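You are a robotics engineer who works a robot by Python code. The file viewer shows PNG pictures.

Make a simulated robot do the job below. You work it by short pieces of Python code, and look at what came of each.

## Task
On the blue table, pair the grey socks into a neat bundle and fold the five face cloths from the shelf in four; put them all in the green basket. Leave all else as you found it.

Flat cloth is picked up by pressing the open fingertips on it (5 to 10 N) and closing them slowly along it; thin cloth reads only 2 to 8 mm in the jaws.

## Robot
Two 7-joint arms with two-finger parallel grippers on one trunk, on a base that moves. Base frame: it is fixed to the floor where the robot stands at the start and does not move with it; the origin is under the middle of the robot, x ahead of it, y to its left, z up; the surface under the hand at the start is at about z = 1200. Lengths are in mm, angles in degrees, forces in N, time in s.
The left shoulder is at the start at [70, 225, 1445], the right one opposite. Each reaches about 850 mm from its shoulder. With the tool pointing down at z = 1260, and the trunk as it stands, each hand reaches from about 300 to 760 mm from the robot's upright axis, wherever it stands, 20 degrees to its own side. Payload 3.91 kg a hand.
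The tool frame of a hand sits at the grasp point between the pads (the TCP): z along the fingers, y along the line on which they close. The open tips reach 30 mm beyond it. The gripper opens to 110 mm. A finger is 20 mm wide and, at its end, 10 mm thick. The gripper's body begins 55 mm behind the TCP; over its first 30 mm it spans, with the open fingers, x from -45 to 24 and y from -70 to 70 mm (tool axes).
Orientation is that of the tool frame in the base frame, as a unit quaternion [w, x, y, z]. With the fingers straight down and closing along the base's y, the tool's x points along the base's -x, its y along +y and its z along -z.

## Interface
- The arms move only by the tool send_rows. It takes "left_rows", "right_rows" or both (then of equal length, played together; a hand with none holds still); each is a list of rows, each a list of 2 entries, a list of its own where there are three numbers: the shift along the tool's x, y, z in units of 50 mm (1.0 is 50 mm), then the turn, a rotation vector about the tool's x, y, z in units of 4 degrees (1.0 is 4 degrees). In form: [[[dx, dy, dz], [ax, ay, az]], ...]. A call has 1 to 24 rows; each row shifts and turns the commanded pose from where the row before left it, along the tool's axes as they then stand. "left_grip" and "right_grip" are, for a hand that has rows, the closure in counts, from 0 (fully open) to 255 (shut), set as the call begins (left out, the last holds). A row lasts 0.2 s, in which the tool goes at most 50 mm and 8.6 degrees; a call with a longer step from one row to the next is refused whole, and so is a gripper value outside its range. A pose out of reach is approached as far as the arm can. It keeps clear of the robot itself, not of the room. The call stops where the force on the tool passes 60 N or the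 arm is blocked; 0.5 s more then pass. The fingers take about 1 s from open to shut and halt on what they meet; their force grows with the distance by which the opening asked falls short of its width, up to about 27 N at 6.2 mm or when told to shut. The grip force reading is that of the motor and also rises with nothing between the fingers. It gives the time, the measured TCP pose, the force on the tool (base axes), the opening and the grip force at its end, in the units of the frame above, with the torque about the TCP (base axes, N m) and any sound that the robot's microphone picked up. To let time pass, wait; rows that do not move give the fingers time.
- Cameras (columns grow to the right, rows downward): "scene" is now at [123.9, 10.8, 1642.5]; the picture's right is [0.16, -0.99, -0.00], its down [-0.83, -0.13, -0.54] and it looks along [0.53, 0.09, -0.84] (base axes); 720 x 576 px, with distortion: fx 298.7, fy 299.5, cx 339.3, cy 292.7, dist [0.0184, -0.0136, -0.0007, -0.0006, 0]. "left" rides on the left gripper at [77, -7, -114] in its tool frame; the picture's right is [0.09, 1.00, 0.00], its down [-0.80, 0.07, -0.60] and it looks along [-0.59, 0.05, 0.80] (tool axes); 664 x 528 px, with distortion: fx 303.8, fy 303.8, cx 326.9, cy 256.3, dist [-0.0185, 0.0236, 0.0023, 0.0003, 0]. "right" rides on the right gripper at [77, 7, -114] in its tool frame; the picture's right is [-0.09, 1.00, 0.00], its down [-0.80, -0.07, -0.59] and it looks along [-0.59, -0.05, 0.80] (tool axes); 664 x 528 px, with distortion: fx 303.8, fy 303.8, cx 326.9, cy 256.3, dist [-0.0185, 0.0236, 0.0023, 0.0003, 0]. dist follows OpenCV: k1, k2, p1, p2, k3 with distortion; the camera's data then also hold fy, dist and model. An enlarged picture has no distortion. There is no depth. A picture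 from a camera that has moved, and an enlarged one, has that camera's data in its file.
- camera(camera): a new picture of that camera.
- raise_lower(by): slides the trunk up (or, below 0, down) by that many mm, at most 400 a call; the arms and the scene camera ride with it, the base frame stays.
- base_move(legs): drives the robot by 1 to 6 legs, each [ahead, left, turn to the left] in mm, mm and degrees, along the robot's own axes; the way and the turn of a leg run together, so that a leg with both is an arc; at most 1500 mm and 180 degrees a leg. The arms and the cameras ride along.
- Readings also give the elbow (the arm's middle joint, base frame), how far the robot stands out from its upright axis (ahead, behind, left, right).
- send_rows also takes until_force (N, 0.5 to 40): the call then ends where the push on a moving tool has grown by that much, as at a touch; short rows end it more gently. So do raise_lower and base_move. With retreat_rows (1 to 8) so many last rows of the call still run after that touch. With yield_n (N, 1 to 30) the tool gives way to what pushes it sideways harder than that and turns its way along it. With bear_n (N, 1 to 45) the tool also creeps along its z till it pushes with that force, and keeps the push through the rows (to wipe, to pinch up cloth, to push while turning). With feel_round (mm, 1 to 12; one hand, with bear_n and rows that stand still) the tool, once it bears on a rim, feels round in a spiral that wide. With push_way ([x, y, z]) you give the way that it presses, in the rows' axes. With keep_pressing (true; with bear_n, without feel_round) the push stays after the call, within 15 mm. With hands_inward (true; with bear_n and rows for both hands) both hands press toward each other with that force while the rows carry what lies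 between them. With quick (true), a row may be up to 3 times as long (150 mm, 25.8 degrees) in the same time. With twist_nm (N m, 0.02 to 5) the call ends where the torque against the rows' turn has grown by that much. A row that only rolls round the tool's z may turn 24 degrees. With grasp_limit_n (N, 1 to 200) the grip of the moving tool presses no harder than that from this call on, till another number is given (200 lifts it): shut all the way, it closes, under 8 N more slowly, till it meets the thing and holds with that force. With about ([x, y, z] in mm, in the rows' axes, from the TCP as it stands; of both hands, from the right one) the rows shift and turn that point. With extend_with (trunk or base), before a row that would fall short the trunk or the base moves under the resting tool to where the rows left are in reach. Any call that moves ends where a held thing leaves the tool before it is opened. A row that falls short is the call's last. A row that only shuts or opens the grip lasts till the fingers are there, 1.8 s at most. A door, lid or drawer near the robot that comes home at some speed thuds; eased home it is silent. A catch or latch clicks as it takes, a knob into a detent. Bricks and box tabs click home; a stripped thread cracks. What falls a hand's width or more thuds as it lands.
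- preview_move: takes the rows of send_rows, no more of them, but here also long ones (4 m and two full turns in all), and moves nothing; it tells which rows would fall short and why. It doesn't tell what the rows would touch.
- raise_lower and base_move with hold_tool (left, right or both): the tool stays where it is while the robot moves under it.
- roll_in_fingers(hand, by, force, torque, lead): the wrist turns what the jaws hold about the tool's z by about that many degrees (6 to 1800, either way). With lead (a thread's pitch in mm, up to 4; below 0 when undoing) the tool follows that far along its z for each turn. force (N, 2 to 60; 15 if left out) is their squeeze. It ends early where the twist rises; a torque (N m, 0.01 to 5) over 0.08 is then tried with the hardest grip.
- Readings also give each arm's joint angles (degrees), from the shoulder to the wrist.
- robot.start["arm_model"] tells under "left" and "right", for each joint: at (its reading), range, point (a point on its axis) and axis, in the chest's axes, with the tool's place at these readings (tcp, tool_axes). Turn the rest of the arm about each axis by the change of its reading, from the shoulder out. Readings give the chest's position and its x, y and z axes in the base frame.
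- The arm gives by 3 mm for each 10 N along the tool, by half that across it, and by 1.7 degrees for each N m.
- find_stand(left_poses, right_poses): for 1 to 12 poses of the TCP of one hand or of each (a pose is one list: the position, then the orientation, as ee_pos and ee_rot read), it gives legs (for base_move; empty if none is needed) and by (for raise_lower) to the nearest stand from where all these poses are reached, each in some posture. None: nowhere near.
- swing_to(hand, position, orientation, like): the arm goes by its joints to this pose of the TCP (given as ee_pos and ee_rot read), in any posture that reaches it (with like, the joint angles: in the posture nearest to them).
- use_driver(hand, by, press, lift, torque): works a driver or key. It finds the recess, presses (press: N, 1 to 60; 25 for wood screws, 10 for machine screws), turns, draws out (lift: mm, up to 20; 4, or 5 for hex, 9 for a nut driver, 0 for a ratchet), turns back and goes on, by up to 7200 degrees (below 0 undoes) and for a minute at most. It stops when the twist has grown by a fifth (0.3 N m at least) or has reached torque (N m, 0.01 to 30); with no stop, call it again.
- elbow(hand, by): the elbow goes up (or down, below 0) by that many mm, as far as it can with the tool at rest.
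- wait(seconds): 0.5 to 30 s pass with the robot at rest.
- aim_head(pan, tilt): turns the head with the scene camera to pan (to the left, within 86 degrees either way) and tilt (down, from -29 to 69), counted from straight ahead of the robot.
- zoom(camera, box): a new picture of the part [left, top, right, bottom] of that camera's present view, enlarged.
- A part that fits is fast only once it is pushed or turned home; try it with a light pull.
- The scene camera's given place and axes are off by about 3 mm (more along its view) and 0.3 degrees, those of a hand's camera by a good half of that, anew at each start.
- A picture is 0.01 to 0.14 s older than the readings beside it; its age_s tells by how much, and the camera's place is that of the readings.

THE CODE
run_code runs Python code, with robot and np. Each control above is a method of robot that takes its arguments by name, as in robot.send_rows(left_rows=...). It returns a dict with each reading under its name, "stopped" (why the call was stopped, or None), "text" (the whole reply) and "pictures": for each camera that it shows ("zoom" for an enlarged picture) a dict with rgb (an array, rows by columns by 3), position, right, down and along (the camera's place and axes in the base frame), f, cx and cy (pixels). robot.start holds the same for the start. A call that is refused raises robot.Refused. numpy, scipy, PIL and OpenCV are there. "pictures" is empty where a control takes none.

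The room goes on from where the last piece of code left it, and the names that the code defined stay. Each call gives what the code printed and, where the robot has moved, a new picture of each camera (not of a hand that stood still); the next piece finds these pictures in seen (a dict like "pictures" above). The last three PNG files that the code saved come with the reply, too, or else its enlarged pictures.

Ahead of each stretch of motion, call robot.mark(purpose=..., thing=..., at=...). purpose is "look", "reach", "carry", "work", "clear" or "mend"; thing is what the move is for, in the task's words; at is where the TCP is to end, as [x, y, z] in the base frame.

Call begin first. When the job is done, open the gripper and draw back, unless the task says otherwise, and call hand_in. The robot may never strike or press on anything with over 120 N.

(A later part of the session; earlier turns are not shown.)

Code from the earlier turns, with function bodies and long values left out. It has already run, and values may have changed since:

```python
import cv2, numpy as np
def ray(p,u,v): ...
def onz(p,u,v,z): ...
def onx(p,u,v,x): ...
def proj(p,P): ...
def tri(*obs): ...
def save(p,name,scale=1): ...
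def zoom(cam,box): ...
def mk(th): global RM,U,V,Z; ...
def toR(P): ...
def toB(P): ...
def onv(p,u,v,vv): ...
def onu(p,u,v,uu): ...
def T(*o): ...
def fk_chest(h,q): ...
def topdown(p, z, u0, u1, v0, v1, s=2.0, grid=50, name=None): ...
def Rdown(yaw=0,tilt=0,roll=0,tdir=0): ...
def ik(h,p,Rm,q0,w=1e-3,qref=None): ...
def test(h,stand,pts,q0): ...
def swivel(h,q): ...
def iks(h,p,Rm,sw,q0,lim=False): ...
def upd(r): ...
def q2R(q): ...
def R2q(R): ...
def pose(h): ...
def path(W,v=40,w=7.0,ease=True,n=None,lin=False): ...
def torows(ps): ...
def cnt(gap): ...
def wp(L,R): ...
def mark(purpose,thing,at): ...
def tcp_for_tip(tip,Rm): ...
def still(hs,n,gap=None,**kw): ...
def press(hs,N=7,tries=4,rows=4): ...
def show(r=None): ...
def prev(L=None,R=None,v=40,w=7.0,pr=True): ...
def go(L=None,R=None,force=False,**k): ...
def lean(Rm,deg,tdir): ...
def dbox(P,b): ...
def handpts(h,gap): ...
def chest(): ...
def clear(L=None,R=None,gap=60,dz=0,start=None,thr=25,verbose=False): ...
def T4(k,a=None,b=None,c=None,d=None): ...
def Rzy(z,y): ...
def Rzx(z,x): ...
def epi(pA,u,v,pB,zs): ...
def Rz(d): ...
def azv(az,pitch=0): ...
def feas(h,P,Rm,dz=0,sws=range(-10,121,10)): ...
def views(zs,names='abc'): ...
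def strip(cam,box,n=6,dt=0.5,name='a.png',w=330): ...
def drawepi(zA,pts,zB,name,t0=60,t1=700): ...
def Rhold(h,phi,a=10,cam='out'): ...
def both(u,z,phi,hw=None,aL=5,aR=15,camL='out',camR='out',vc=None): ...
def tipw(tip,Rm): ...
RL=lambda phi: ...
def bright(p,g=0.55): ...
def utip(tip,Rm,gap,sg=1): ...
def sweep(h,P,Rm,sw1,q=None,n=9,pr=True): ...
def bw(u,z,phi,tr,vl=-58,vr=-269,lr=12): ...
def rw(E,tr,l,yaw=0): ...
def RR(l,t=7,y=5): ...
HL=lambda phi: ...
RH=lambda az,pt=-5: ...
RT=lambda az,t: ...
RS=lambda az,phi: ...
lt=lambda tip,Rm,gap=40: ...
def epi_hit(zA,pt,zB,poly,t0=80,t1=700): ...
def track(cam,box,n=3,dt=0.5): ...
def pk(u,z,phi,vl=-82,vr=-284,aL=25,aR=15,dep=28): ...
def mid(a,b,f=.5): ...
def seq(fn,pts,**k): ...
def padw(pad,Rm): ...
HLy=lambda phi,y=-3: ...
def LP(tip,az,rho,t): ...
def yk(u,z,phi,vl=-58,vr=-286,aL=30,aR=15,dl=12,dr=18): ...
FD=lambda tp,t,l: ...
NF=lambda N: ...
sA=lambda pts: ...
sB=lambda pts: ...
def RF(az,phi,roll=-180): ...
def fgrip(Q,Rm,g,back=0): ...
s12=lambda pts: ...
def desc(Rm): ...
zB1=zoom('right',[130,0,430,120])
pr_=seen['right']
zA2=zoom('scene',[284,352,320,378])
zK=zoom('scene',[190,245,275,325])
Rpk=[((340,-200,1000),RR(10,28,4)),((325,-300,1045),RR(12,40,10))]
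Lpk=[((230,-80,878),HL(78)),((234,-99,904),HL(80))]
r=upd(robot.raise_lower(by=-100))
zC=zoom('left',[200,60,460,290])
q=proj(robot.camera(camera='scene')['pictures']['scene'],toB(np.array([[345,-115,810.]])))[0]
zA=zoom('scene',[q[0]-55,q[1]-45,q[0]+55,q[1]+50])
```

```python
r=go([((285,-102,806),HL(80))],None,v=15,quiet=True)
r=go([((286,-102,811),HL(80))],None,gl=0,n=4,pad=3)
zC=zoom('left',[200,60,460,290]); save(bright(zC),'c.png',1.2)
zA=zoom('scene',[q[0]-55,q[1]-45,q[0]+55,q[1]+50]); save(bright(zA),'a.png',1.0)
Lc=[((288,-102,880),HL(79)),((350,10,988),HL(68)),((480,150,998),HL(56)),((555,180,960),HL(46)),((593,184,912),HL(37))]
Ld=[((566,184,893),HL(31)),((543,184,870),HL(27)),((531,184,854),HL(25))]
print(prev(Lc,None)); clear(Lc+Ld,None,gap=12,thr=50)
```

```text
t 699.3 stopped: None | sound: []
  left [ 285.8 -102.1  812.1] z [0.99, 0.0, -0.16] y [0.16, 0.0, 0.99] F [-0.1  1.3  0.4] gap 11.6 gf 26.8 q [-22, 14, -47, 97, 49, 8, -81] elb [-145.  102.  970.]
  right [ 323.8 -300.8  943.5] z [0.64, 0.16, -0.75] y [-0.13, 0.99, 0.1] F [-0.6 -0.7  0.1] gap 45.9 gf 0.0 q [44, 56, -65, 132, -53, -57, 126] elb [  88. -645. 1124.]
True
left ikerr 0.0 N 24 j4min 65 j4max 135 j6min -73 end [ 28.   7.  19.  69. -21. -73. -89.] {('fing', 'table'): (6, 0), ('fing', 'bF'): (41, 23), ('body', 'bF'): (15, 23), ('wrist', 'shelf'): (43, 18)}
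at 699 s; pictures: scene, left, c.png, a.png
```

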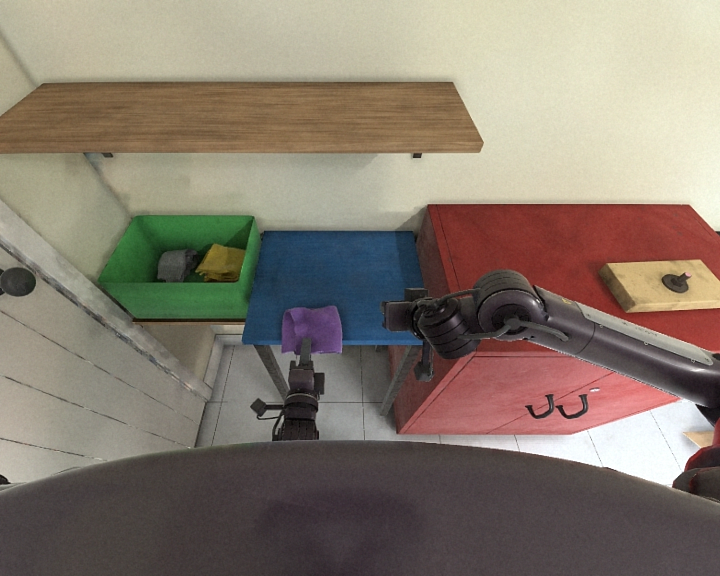

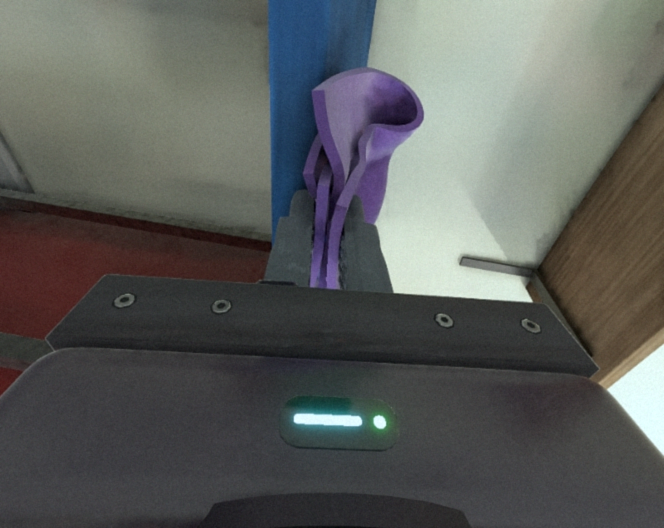

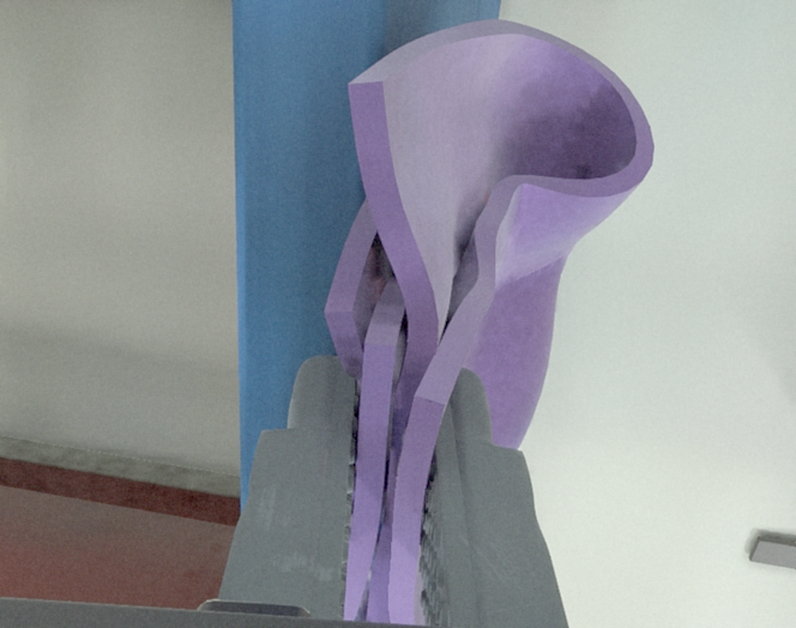

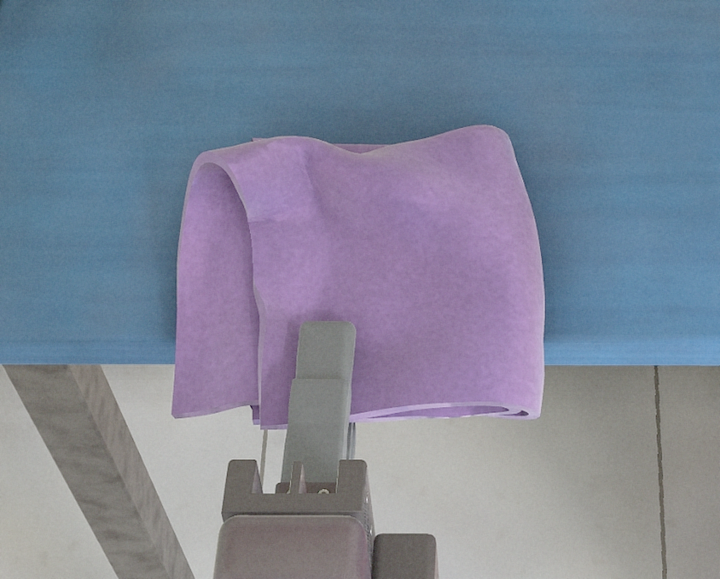

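```python
Lc=[((288,-102,880),HL(79)),((350,10,988),HL(68)),((480,150,998),HL(56)),((552,180,962),HL(46)),((588,183,922),HL(38))]
mark('carry','purple face cloth',(531,183,854))
r=go(Lc,None,v=26)
zC=zoom('left',[60,0,460,300]); save(bright(zC),'c.png',1.2)
zA=zoom('scene',[150,190,280,310]); save(bright(zA),'a.png',1.2)
```

```text
t 704.5 stopped: None | sound: []
  left [588.7 183.8 919.3] z [0.61, 0.0, -0.79] y [0.79, 0.0, 0.61] F [-0.7  1.7 -2.1] gap 11.6 gf 26.1 q [37, 29, -8, 65, -47, -49, -41] elb [ 128.  187. 1049.]
  right [ 323.6 -299.7  943.7] z [0.64, 0.16, -0.75] y [-0.13, 0.99, 0.1] F [-0.1 -0.3  0.3] gap 45.9 gf 0.1 q [44, 57, -65, 132, -53, -58, 126] elb [  87. -645. 1124.]
at 705 s; pictures: scene, left, c.png, a.png
```

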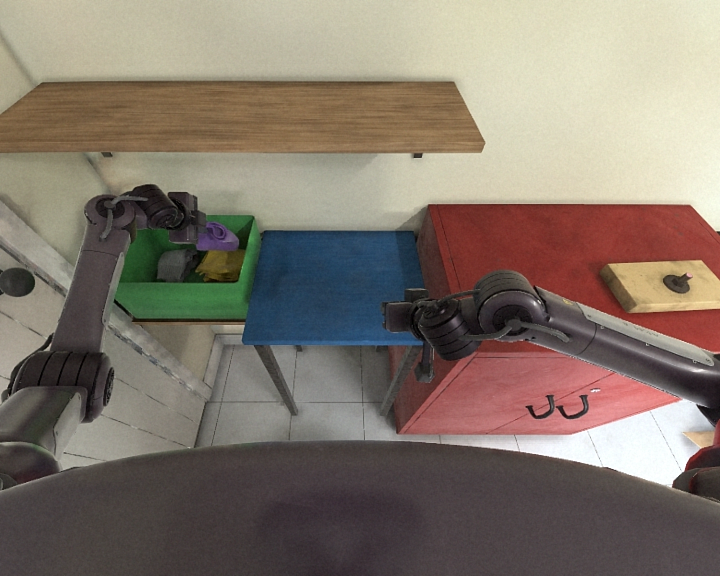

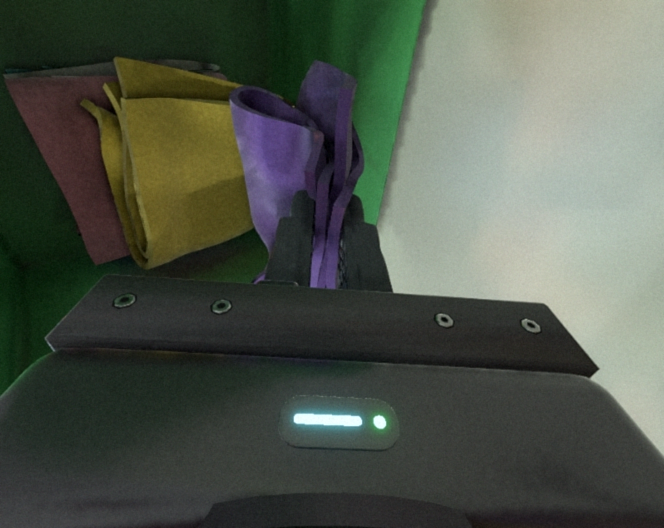

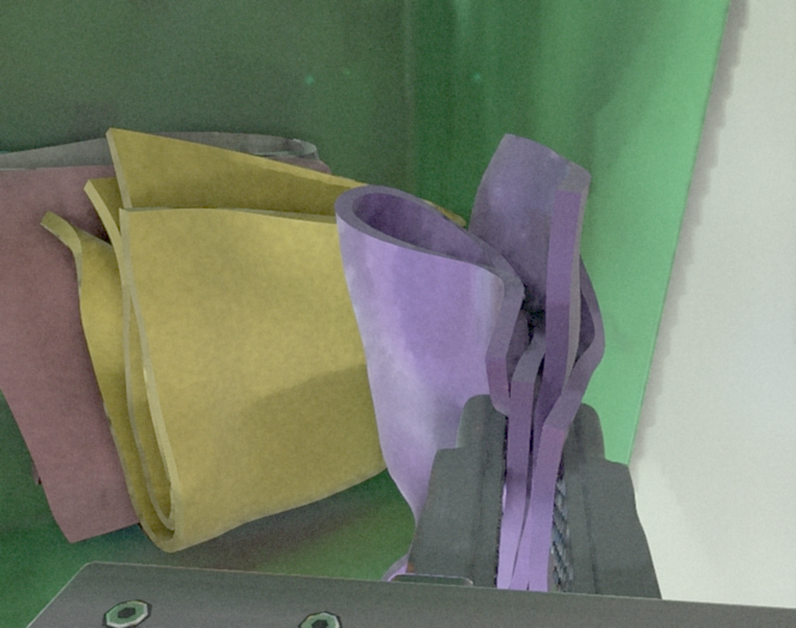

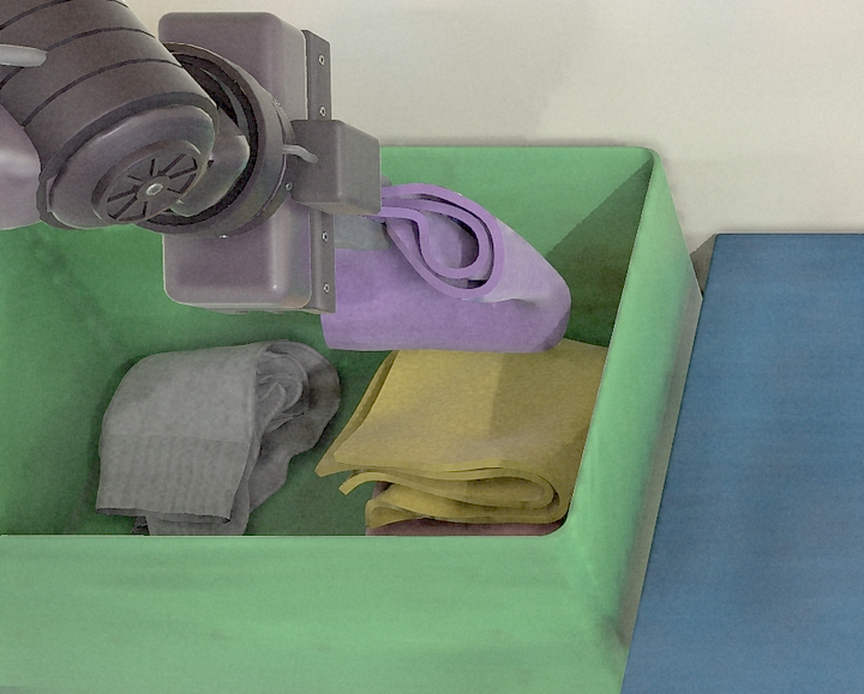

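```python
print('lower left',T((zA,330/1.2,347/1.2),(zC,341/1.2,200/1.2)))
print('yellow 3rd corner',T((zA,315/1.2,471/1.2),(zC,108/1.2,129/1.2)))
print('yellow top corner',T((zA,330/1.2,467/1.2),(zC,121/1.2,210/1.2)))
print('yellow crease near',T((zA,567/1.2,505/1.2),(zC,170/1.2,550/1.2)))
bot=s12([(338,220),(352,300),(372,390),(388,470),(415,520)])
for p_ in s12([(380,350),(450,351),(520,352),(555,345)]): print(epi_hit(zA,p_,zC,bot,600,1200))
for z in (775,790,805): print(z,toR(onz(zA,385/1.2,352/1.2,z)).round(0),toR(onz(zA,570/1.2,342/1.2,z)).round(0),toR(onz(zC,505/1.2,136/1.2,z+20)).round(0))
print('crease near',toR(onz(zA,490/1.2,297/1.2,870)).round(0))
```

```text
lower left (array([596.2, 226.3, 817.2]), [1.5, 1.5])
yellow 3rd corner (array([548. , 236.8, 779.2]), [2.9, 2.9])
yellow top corner (array([542.3, 220.9, 792. ]), [0.5, 0.5])
yellow crease near (array([526.5, 103.6, 785.5]), [1.3, 1.3])
(array([595., 200., 818.]), np.float64(0.3))
(array([603., 171., 809.]), np.float64(0.5))
(array([610., 140., 801.]), np.float64(0.3))
(array([611., 122., 805.]), np.float64(0.3))
775 [634. 223. 775.] [641. 128. 775.] [669. 243. 795.]
790 [620. 214. 790.] [627. 121. 790.] [658. 244. 810.]
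805 [606. 206. 805.] [613. 114. 805.] [647. 245. 825.]
crease near [580. 127. 870.]
at 705 s; pictures: none, as the robot has not moved
```

```python
Ld=[((609,182,900),HL(36)),((590,182,887),HL(32)),((560,182,870),HL(27)),((535,182,850),HL(22))]
print(prev(Ld,None)); clear(Ld,None,gap=12,thr=50)
r=go(Ld,None,v=13,until_force=12)
zC=zoom('left',[160,20,520,300]); save(bright(zC),'c.png',1.2)
zA=zoom('scene',[165,205,275,305]); save(bright(zA),'a.png',1.2)
```

```text
True
left ikerr 0.0 N 5 j4min 54 j4max 64 j6min -63 end [ 34.  22.   1.  59. -53. -63. -47.] {('fing', 'bF'): (45, 4), ('body', 'bF'): (13, 4)}
t 710.6 stopped: None | sound: []
  left [535.6 182.1 850.4] z [0.37, 0.0, -0.93] y [0.93, -0.0, 0.37] F [-0.2  0.4 -2. ] gap 11.6 gf 25.7 q [36, 26, -5, 58, -58, -58, -38] elb [ 129.  176. 1041.]
  right [ 323.9 -299.7  943.6] z [0.64, 0.16, -0.75] y [-0.13, 0.99, 0.1] F [-0.2 -0.5 -0.9] gap 45.9 gf 0.1 q [44, 56, -65, 132, -54, -58, 127] elb [  88. -645. 1123.]
at 711 s; pictures: scene, left, c.png, a.png
```

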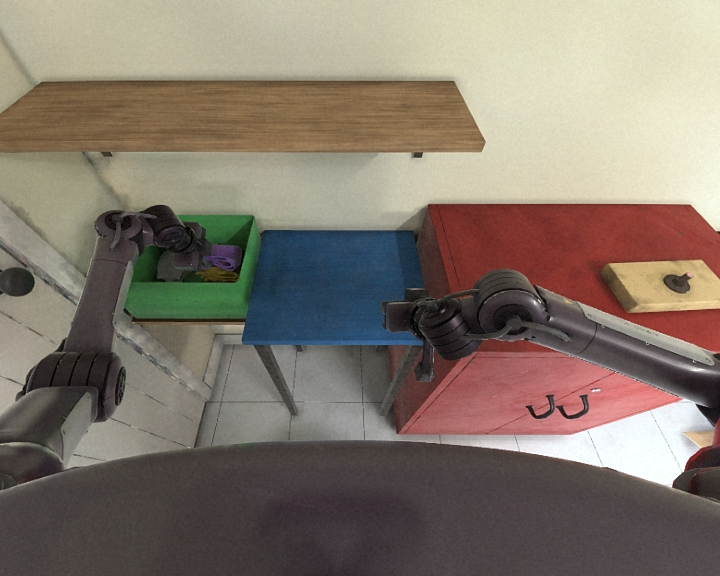

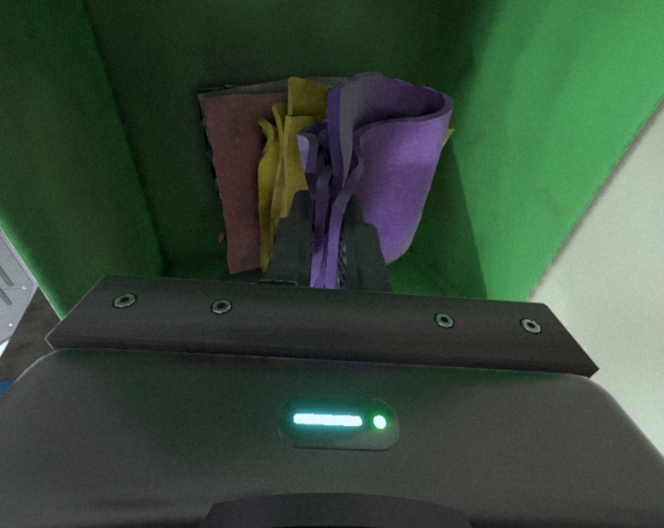

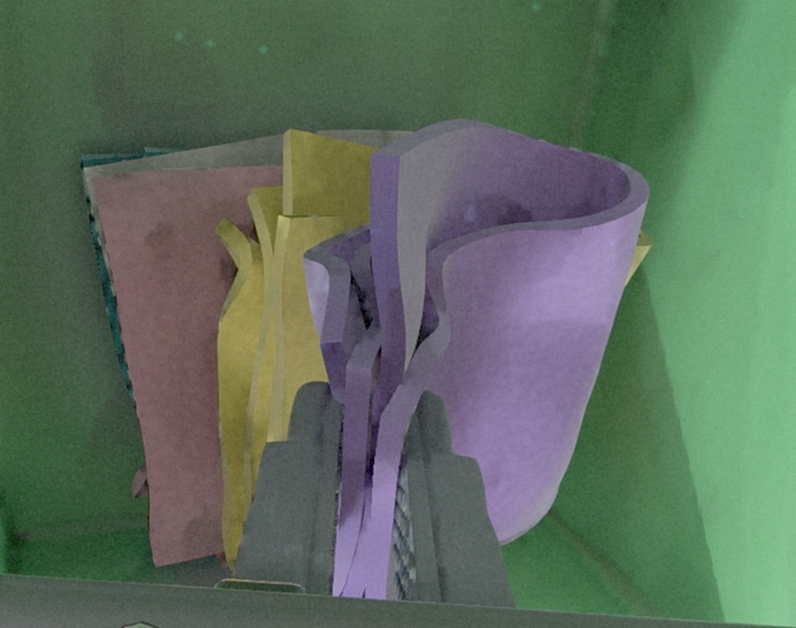

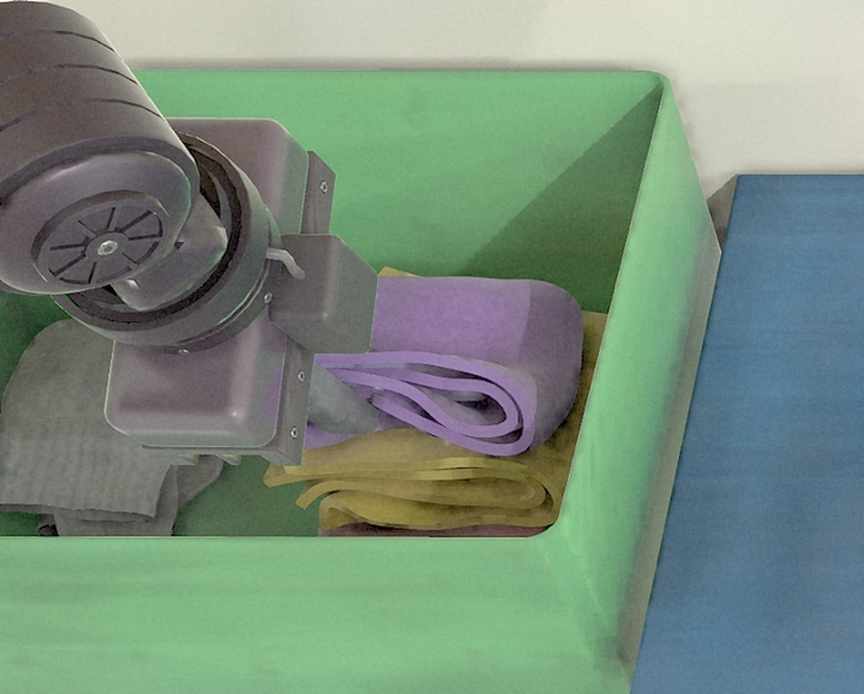

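```python
mark('clear','purple face cloth',(515,182,930))
Lo=[((524,182,853),HL(22))]
Lu=[((510,182,868),HL(23)),((508,178,925),HL(27))]
clear(Lo+Lu,None,gap=58,thr=50)
r=go(Lo,None,gl=58,n=4,quiet=True)
r=go(Lu,None,v=16)
zC=zoom('left',[150,20,510,300]); save(bright(zC),'c.png',1.2)
zA=zoom('scene',[165,205,275,305]); save(bright(zA),'a.png',1.2)
```

```text
left ikerr 0.0 N 4 j4min 58 j4max 76 j6min -71 end [ 31.  20.  13.  76. -74. -71. -32.] {('fing', 'bF'): (14, 1), ('body', 'bF'): (13, 0), ('wrist', 'shelf'): (40, 3)}
t 713.5 stopped: None | sound: []
  left [507.9 178.5 924.9] z [0.45, 0.0, -0.89] y [0.89, 0.0, 0.45] F [-0.9  0.6 -2.2] gap 57.8 gf 0.0 q [32, 26, 5, 76, -77, -64, -23] elb [ 113.  179. 1030.]
  right [ 323.9 -299.7  943.6] z [0.64, 0.16, -0.75] y [-0.13, 0.99, 0.1] F [ 0.7 -0.9 -1.1] gap 45.9 gf 0.1 q [44, 56, -65, 132, -54, -58, 127] elb [  88. -645. 1123.]
at 714 s; pictures: scene, left, c.png, a.png
```

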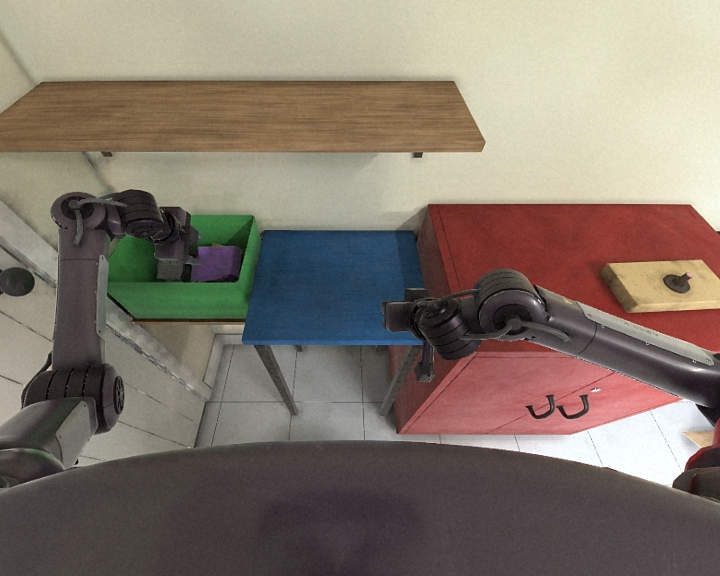

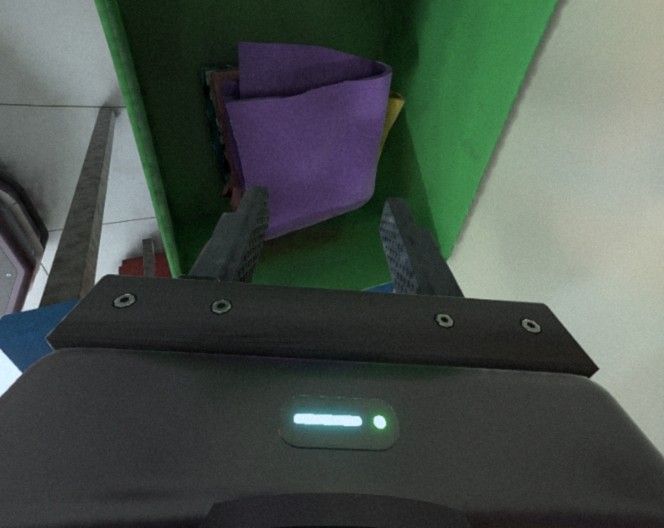

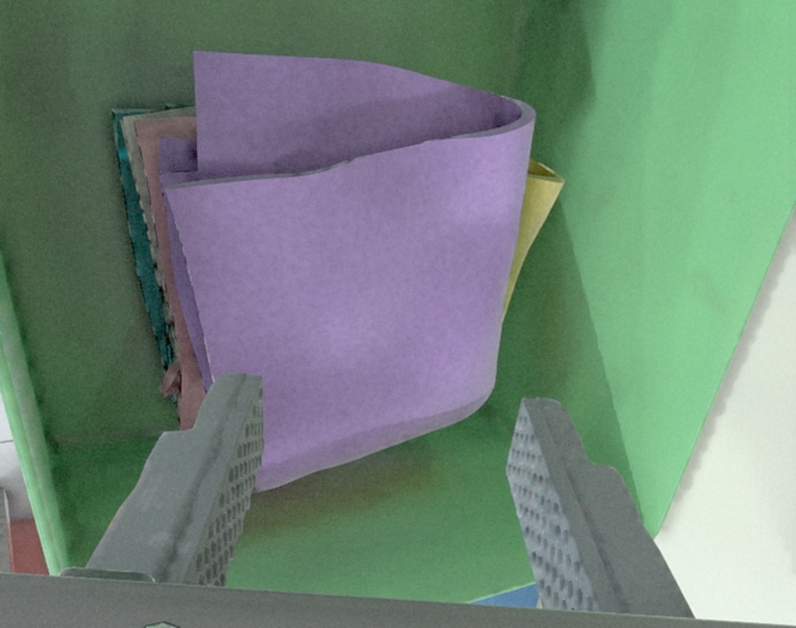

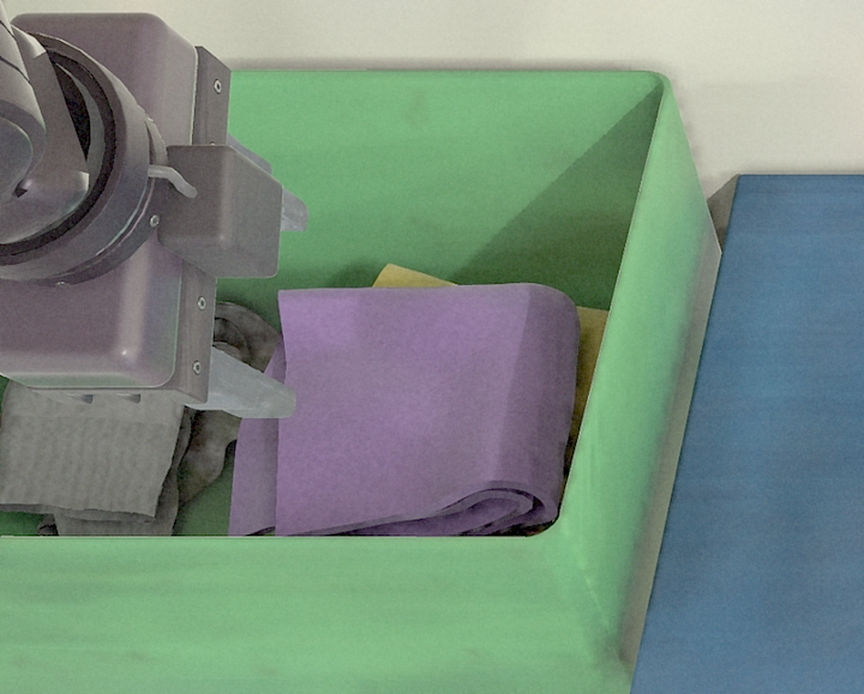

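```python
print('far left loop',T((zA,279/1.2,290/1.2),(zC,530/1.2,130/1.2)))
eT=s12([(165,186),(250,178),(350,162),(450,140),(500,135),(528,120)])
for p_ in s12([(278,340),(278,420),(277,500),(276,533)]): print('top edge',epi_hit(zA,p_,zC,eT,600,1200))
e3=s12([(195,51),(280,55),(370,63),(450,82),(515,100)])
for p_ in s12([(243,420),(234,480),(229,533)]): print('3rd edge',epi_hit(zA,p_,zC,e3,600,1200))
for nm,p_,z in (('3rd',(195,51),790),('1st',(160,138),785),('2nd',(162,173),792),('top',(165,186),800),('crease near',(258,490),808),('far right',(485,405),810)): print(nm,toR(onz(zC,p_[0]/1.2,p_[1]/1.2,z)).round(0))
print('crease near',T((zA,535/1.2,487/1.2),(zC,225/1.2,430/1.2)))
zC2=zoom('left',[190,30,300,130]); save(bright(zC2),'c2.png',1.2)
```

```text
far left loop (array([616.9, 232.7, 809.2]), [0.1, 0.1])
top edge (array([594., 229., 804.]), np.float64(0.2))
top edge (array([555., 220., 799.]), np.float64(0.2))
top edge (array([519., 213., 793.]), np.float64(0.8))
top edge (array([505., 211., 789.]), np.float64(0.7))
3rd edge (array([571., 246., 781.]), np.float64(0.4))
3rd edge (array([545., 246., 772.]), np.float64(0.3))
3rd edge (array([524., 245., 765.]), np.float64(0.7))
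3rd [508. 246. 790.]
1st [497. 223. 785.]
2nd [495. 214. 792.]
top [494. 212. 800.]
crease near [517. 105. 808.]
far right [620. 129. 810.]
crease near (array([519.2, 116.1, 788.1]), [9.3, 9.3])
at 714 s; pictures: c2.png
```

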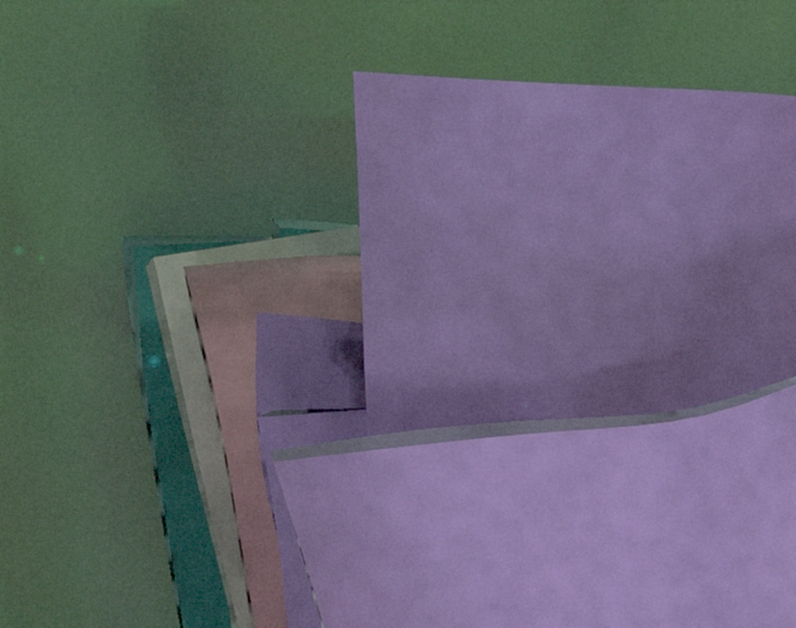

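```python
Le=[((470,172,985),HL(42)),((375,150,1015),HL(58)),((320,130,1005),HL(64))]
Pr,Rr=pose('right')
Re=[(Pr+[-8,-5,6],Rr),(Pr+[-20,-12,16],RR(12,48,10)),(Pr+[-30,-18,24],RR(12,54,10))]
print(prev(Le,Re)); clear(Le,Re,gap=100,thr=50)
mark('clear','green basket',Le[-1][0])
r=go(Le,Re,gl=100,gr=100,v=28)
zA=zoom('scene',[130,200,275,315]); save(bright(zA),'a.png',1.3)
save(robot.start['pictures']['scene'] if 'pictures' in robot.start else robot.start['scene'],'st.png',1.3)
```

```text
True
left ikerr 0.0 N 9 j4min 75 j4max 141 j6min -64 end [-39.  25.  23. 141. -22. -37. -48.] {('fing', 'bF'): (15, 0), ('wrist', 'shelf'): (40, 0)}
right ikerr 0.2 N 9 j4min 131 j4max 141 j6min -65 end [  58.   64. -112.  141.   43.  -64.   57.] {}
t 716.3 stopped: None | sound: []
  left [ 320.5  129.9 1005.2] z [0.9, -0.0, -0.44] y [0.44, 0.0, 0.9] F [-0.8  2.3 -1. ] gap 100.0 gf 0.0 q [-31, 8, 27, 140, -35, -39, -56] elb [-184.   96.  986.]
  right [ 294.6 -319.1  967. ] z [0.81, 0.12, -0.58] y [-0.1, 0.99, 0.06] F [-0.9  2.7 -1.7] gap 100.3 gf 0.1 q [55, 65, -110, 141, 45, -63, 54] elb [  70. -668. 1159.]
at 716 s; pictures: scene, right, left, a.png, st.png
```

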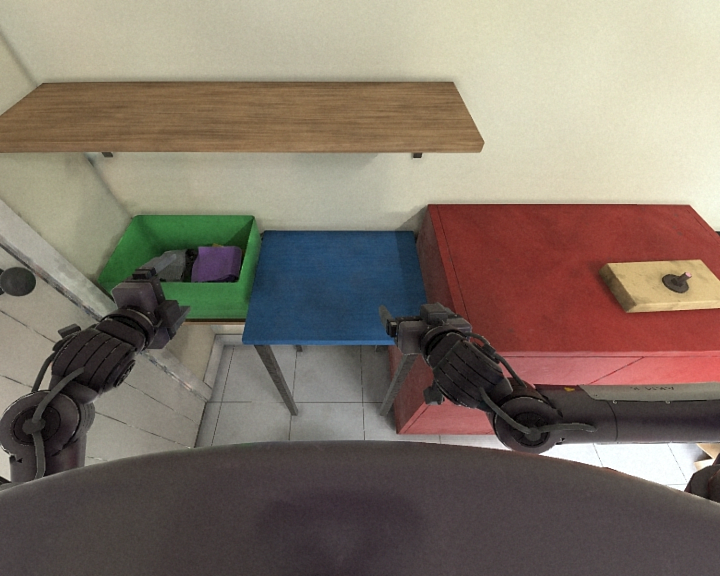

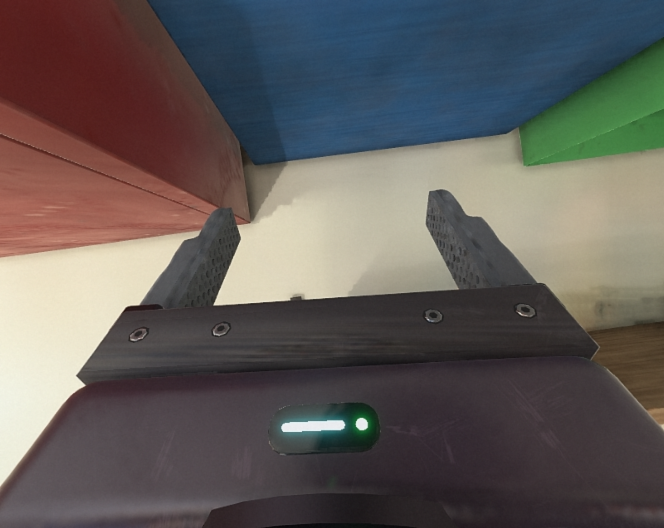

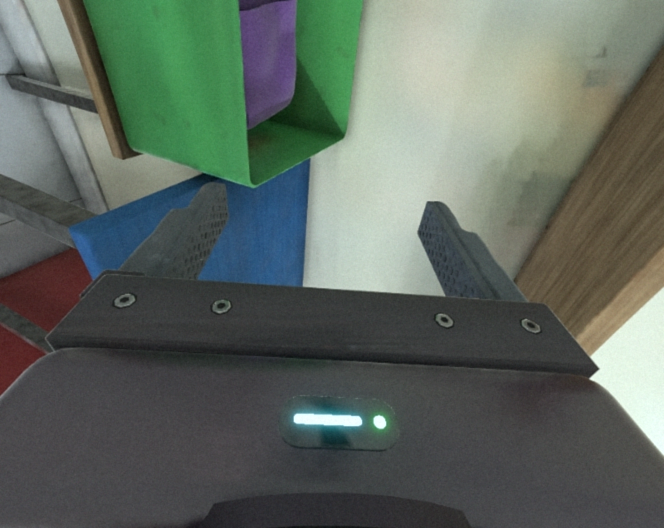

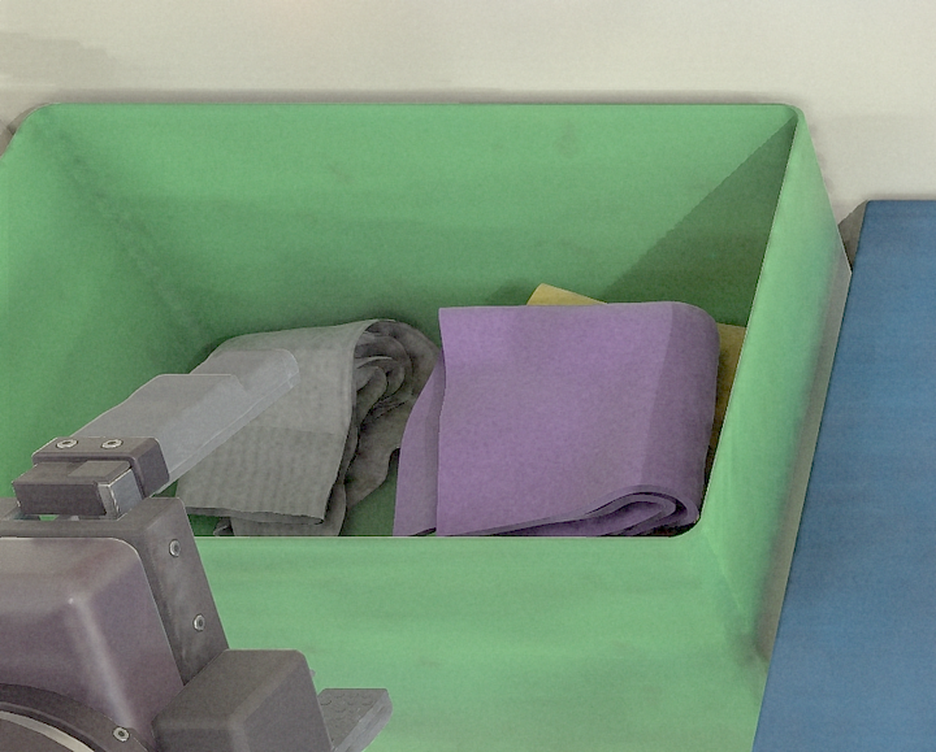

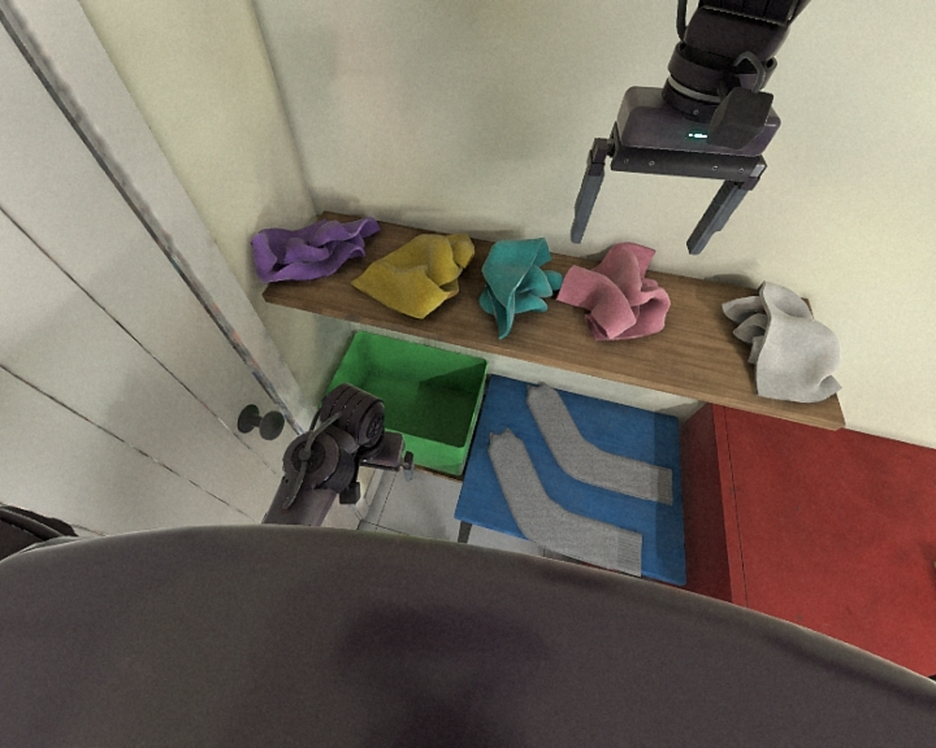

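```python
p0=robot.start['pictures']['scene'] if 'pictures' in robot.start else robot.start['scene']
print('start',toR(onz(p0,356/1.3,332/1.3,860)).round(0),toR(onz(p0,487/1.3,360/1.3,860)).round(0))
print('now  ',toR(onz(zA,42/1.3,104/1.3,860)).round(0),toR(onz(zA,800/1.3,105/1.3,860)).round(0))
zA2=zoom('scene',[130,200,275,315]); print('change',np.abs(cv2.GaussianBlur(np.array(zA2['rgb'],np.float32),(0,0),3)-cv2.GaussianBlur(np.array(zA['rgb'],np.float32),(0,0),3)).max())
```

```text
start [687. 422. 860.] [695.  75. 860.]
now   [693. 413. 860.] [694.  72. 860.]
change 3.0059166
at 716 s; pictures: 1135_zoom.png
```

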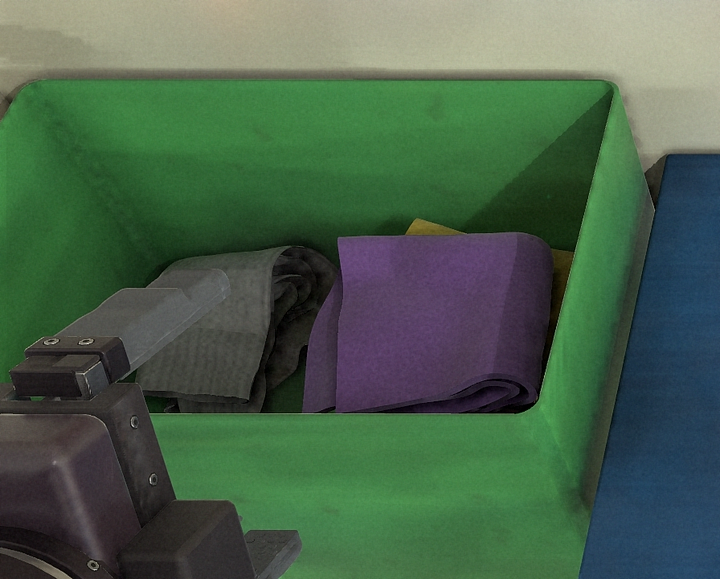

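Request:
hand_in()

```text
Handed in.
```

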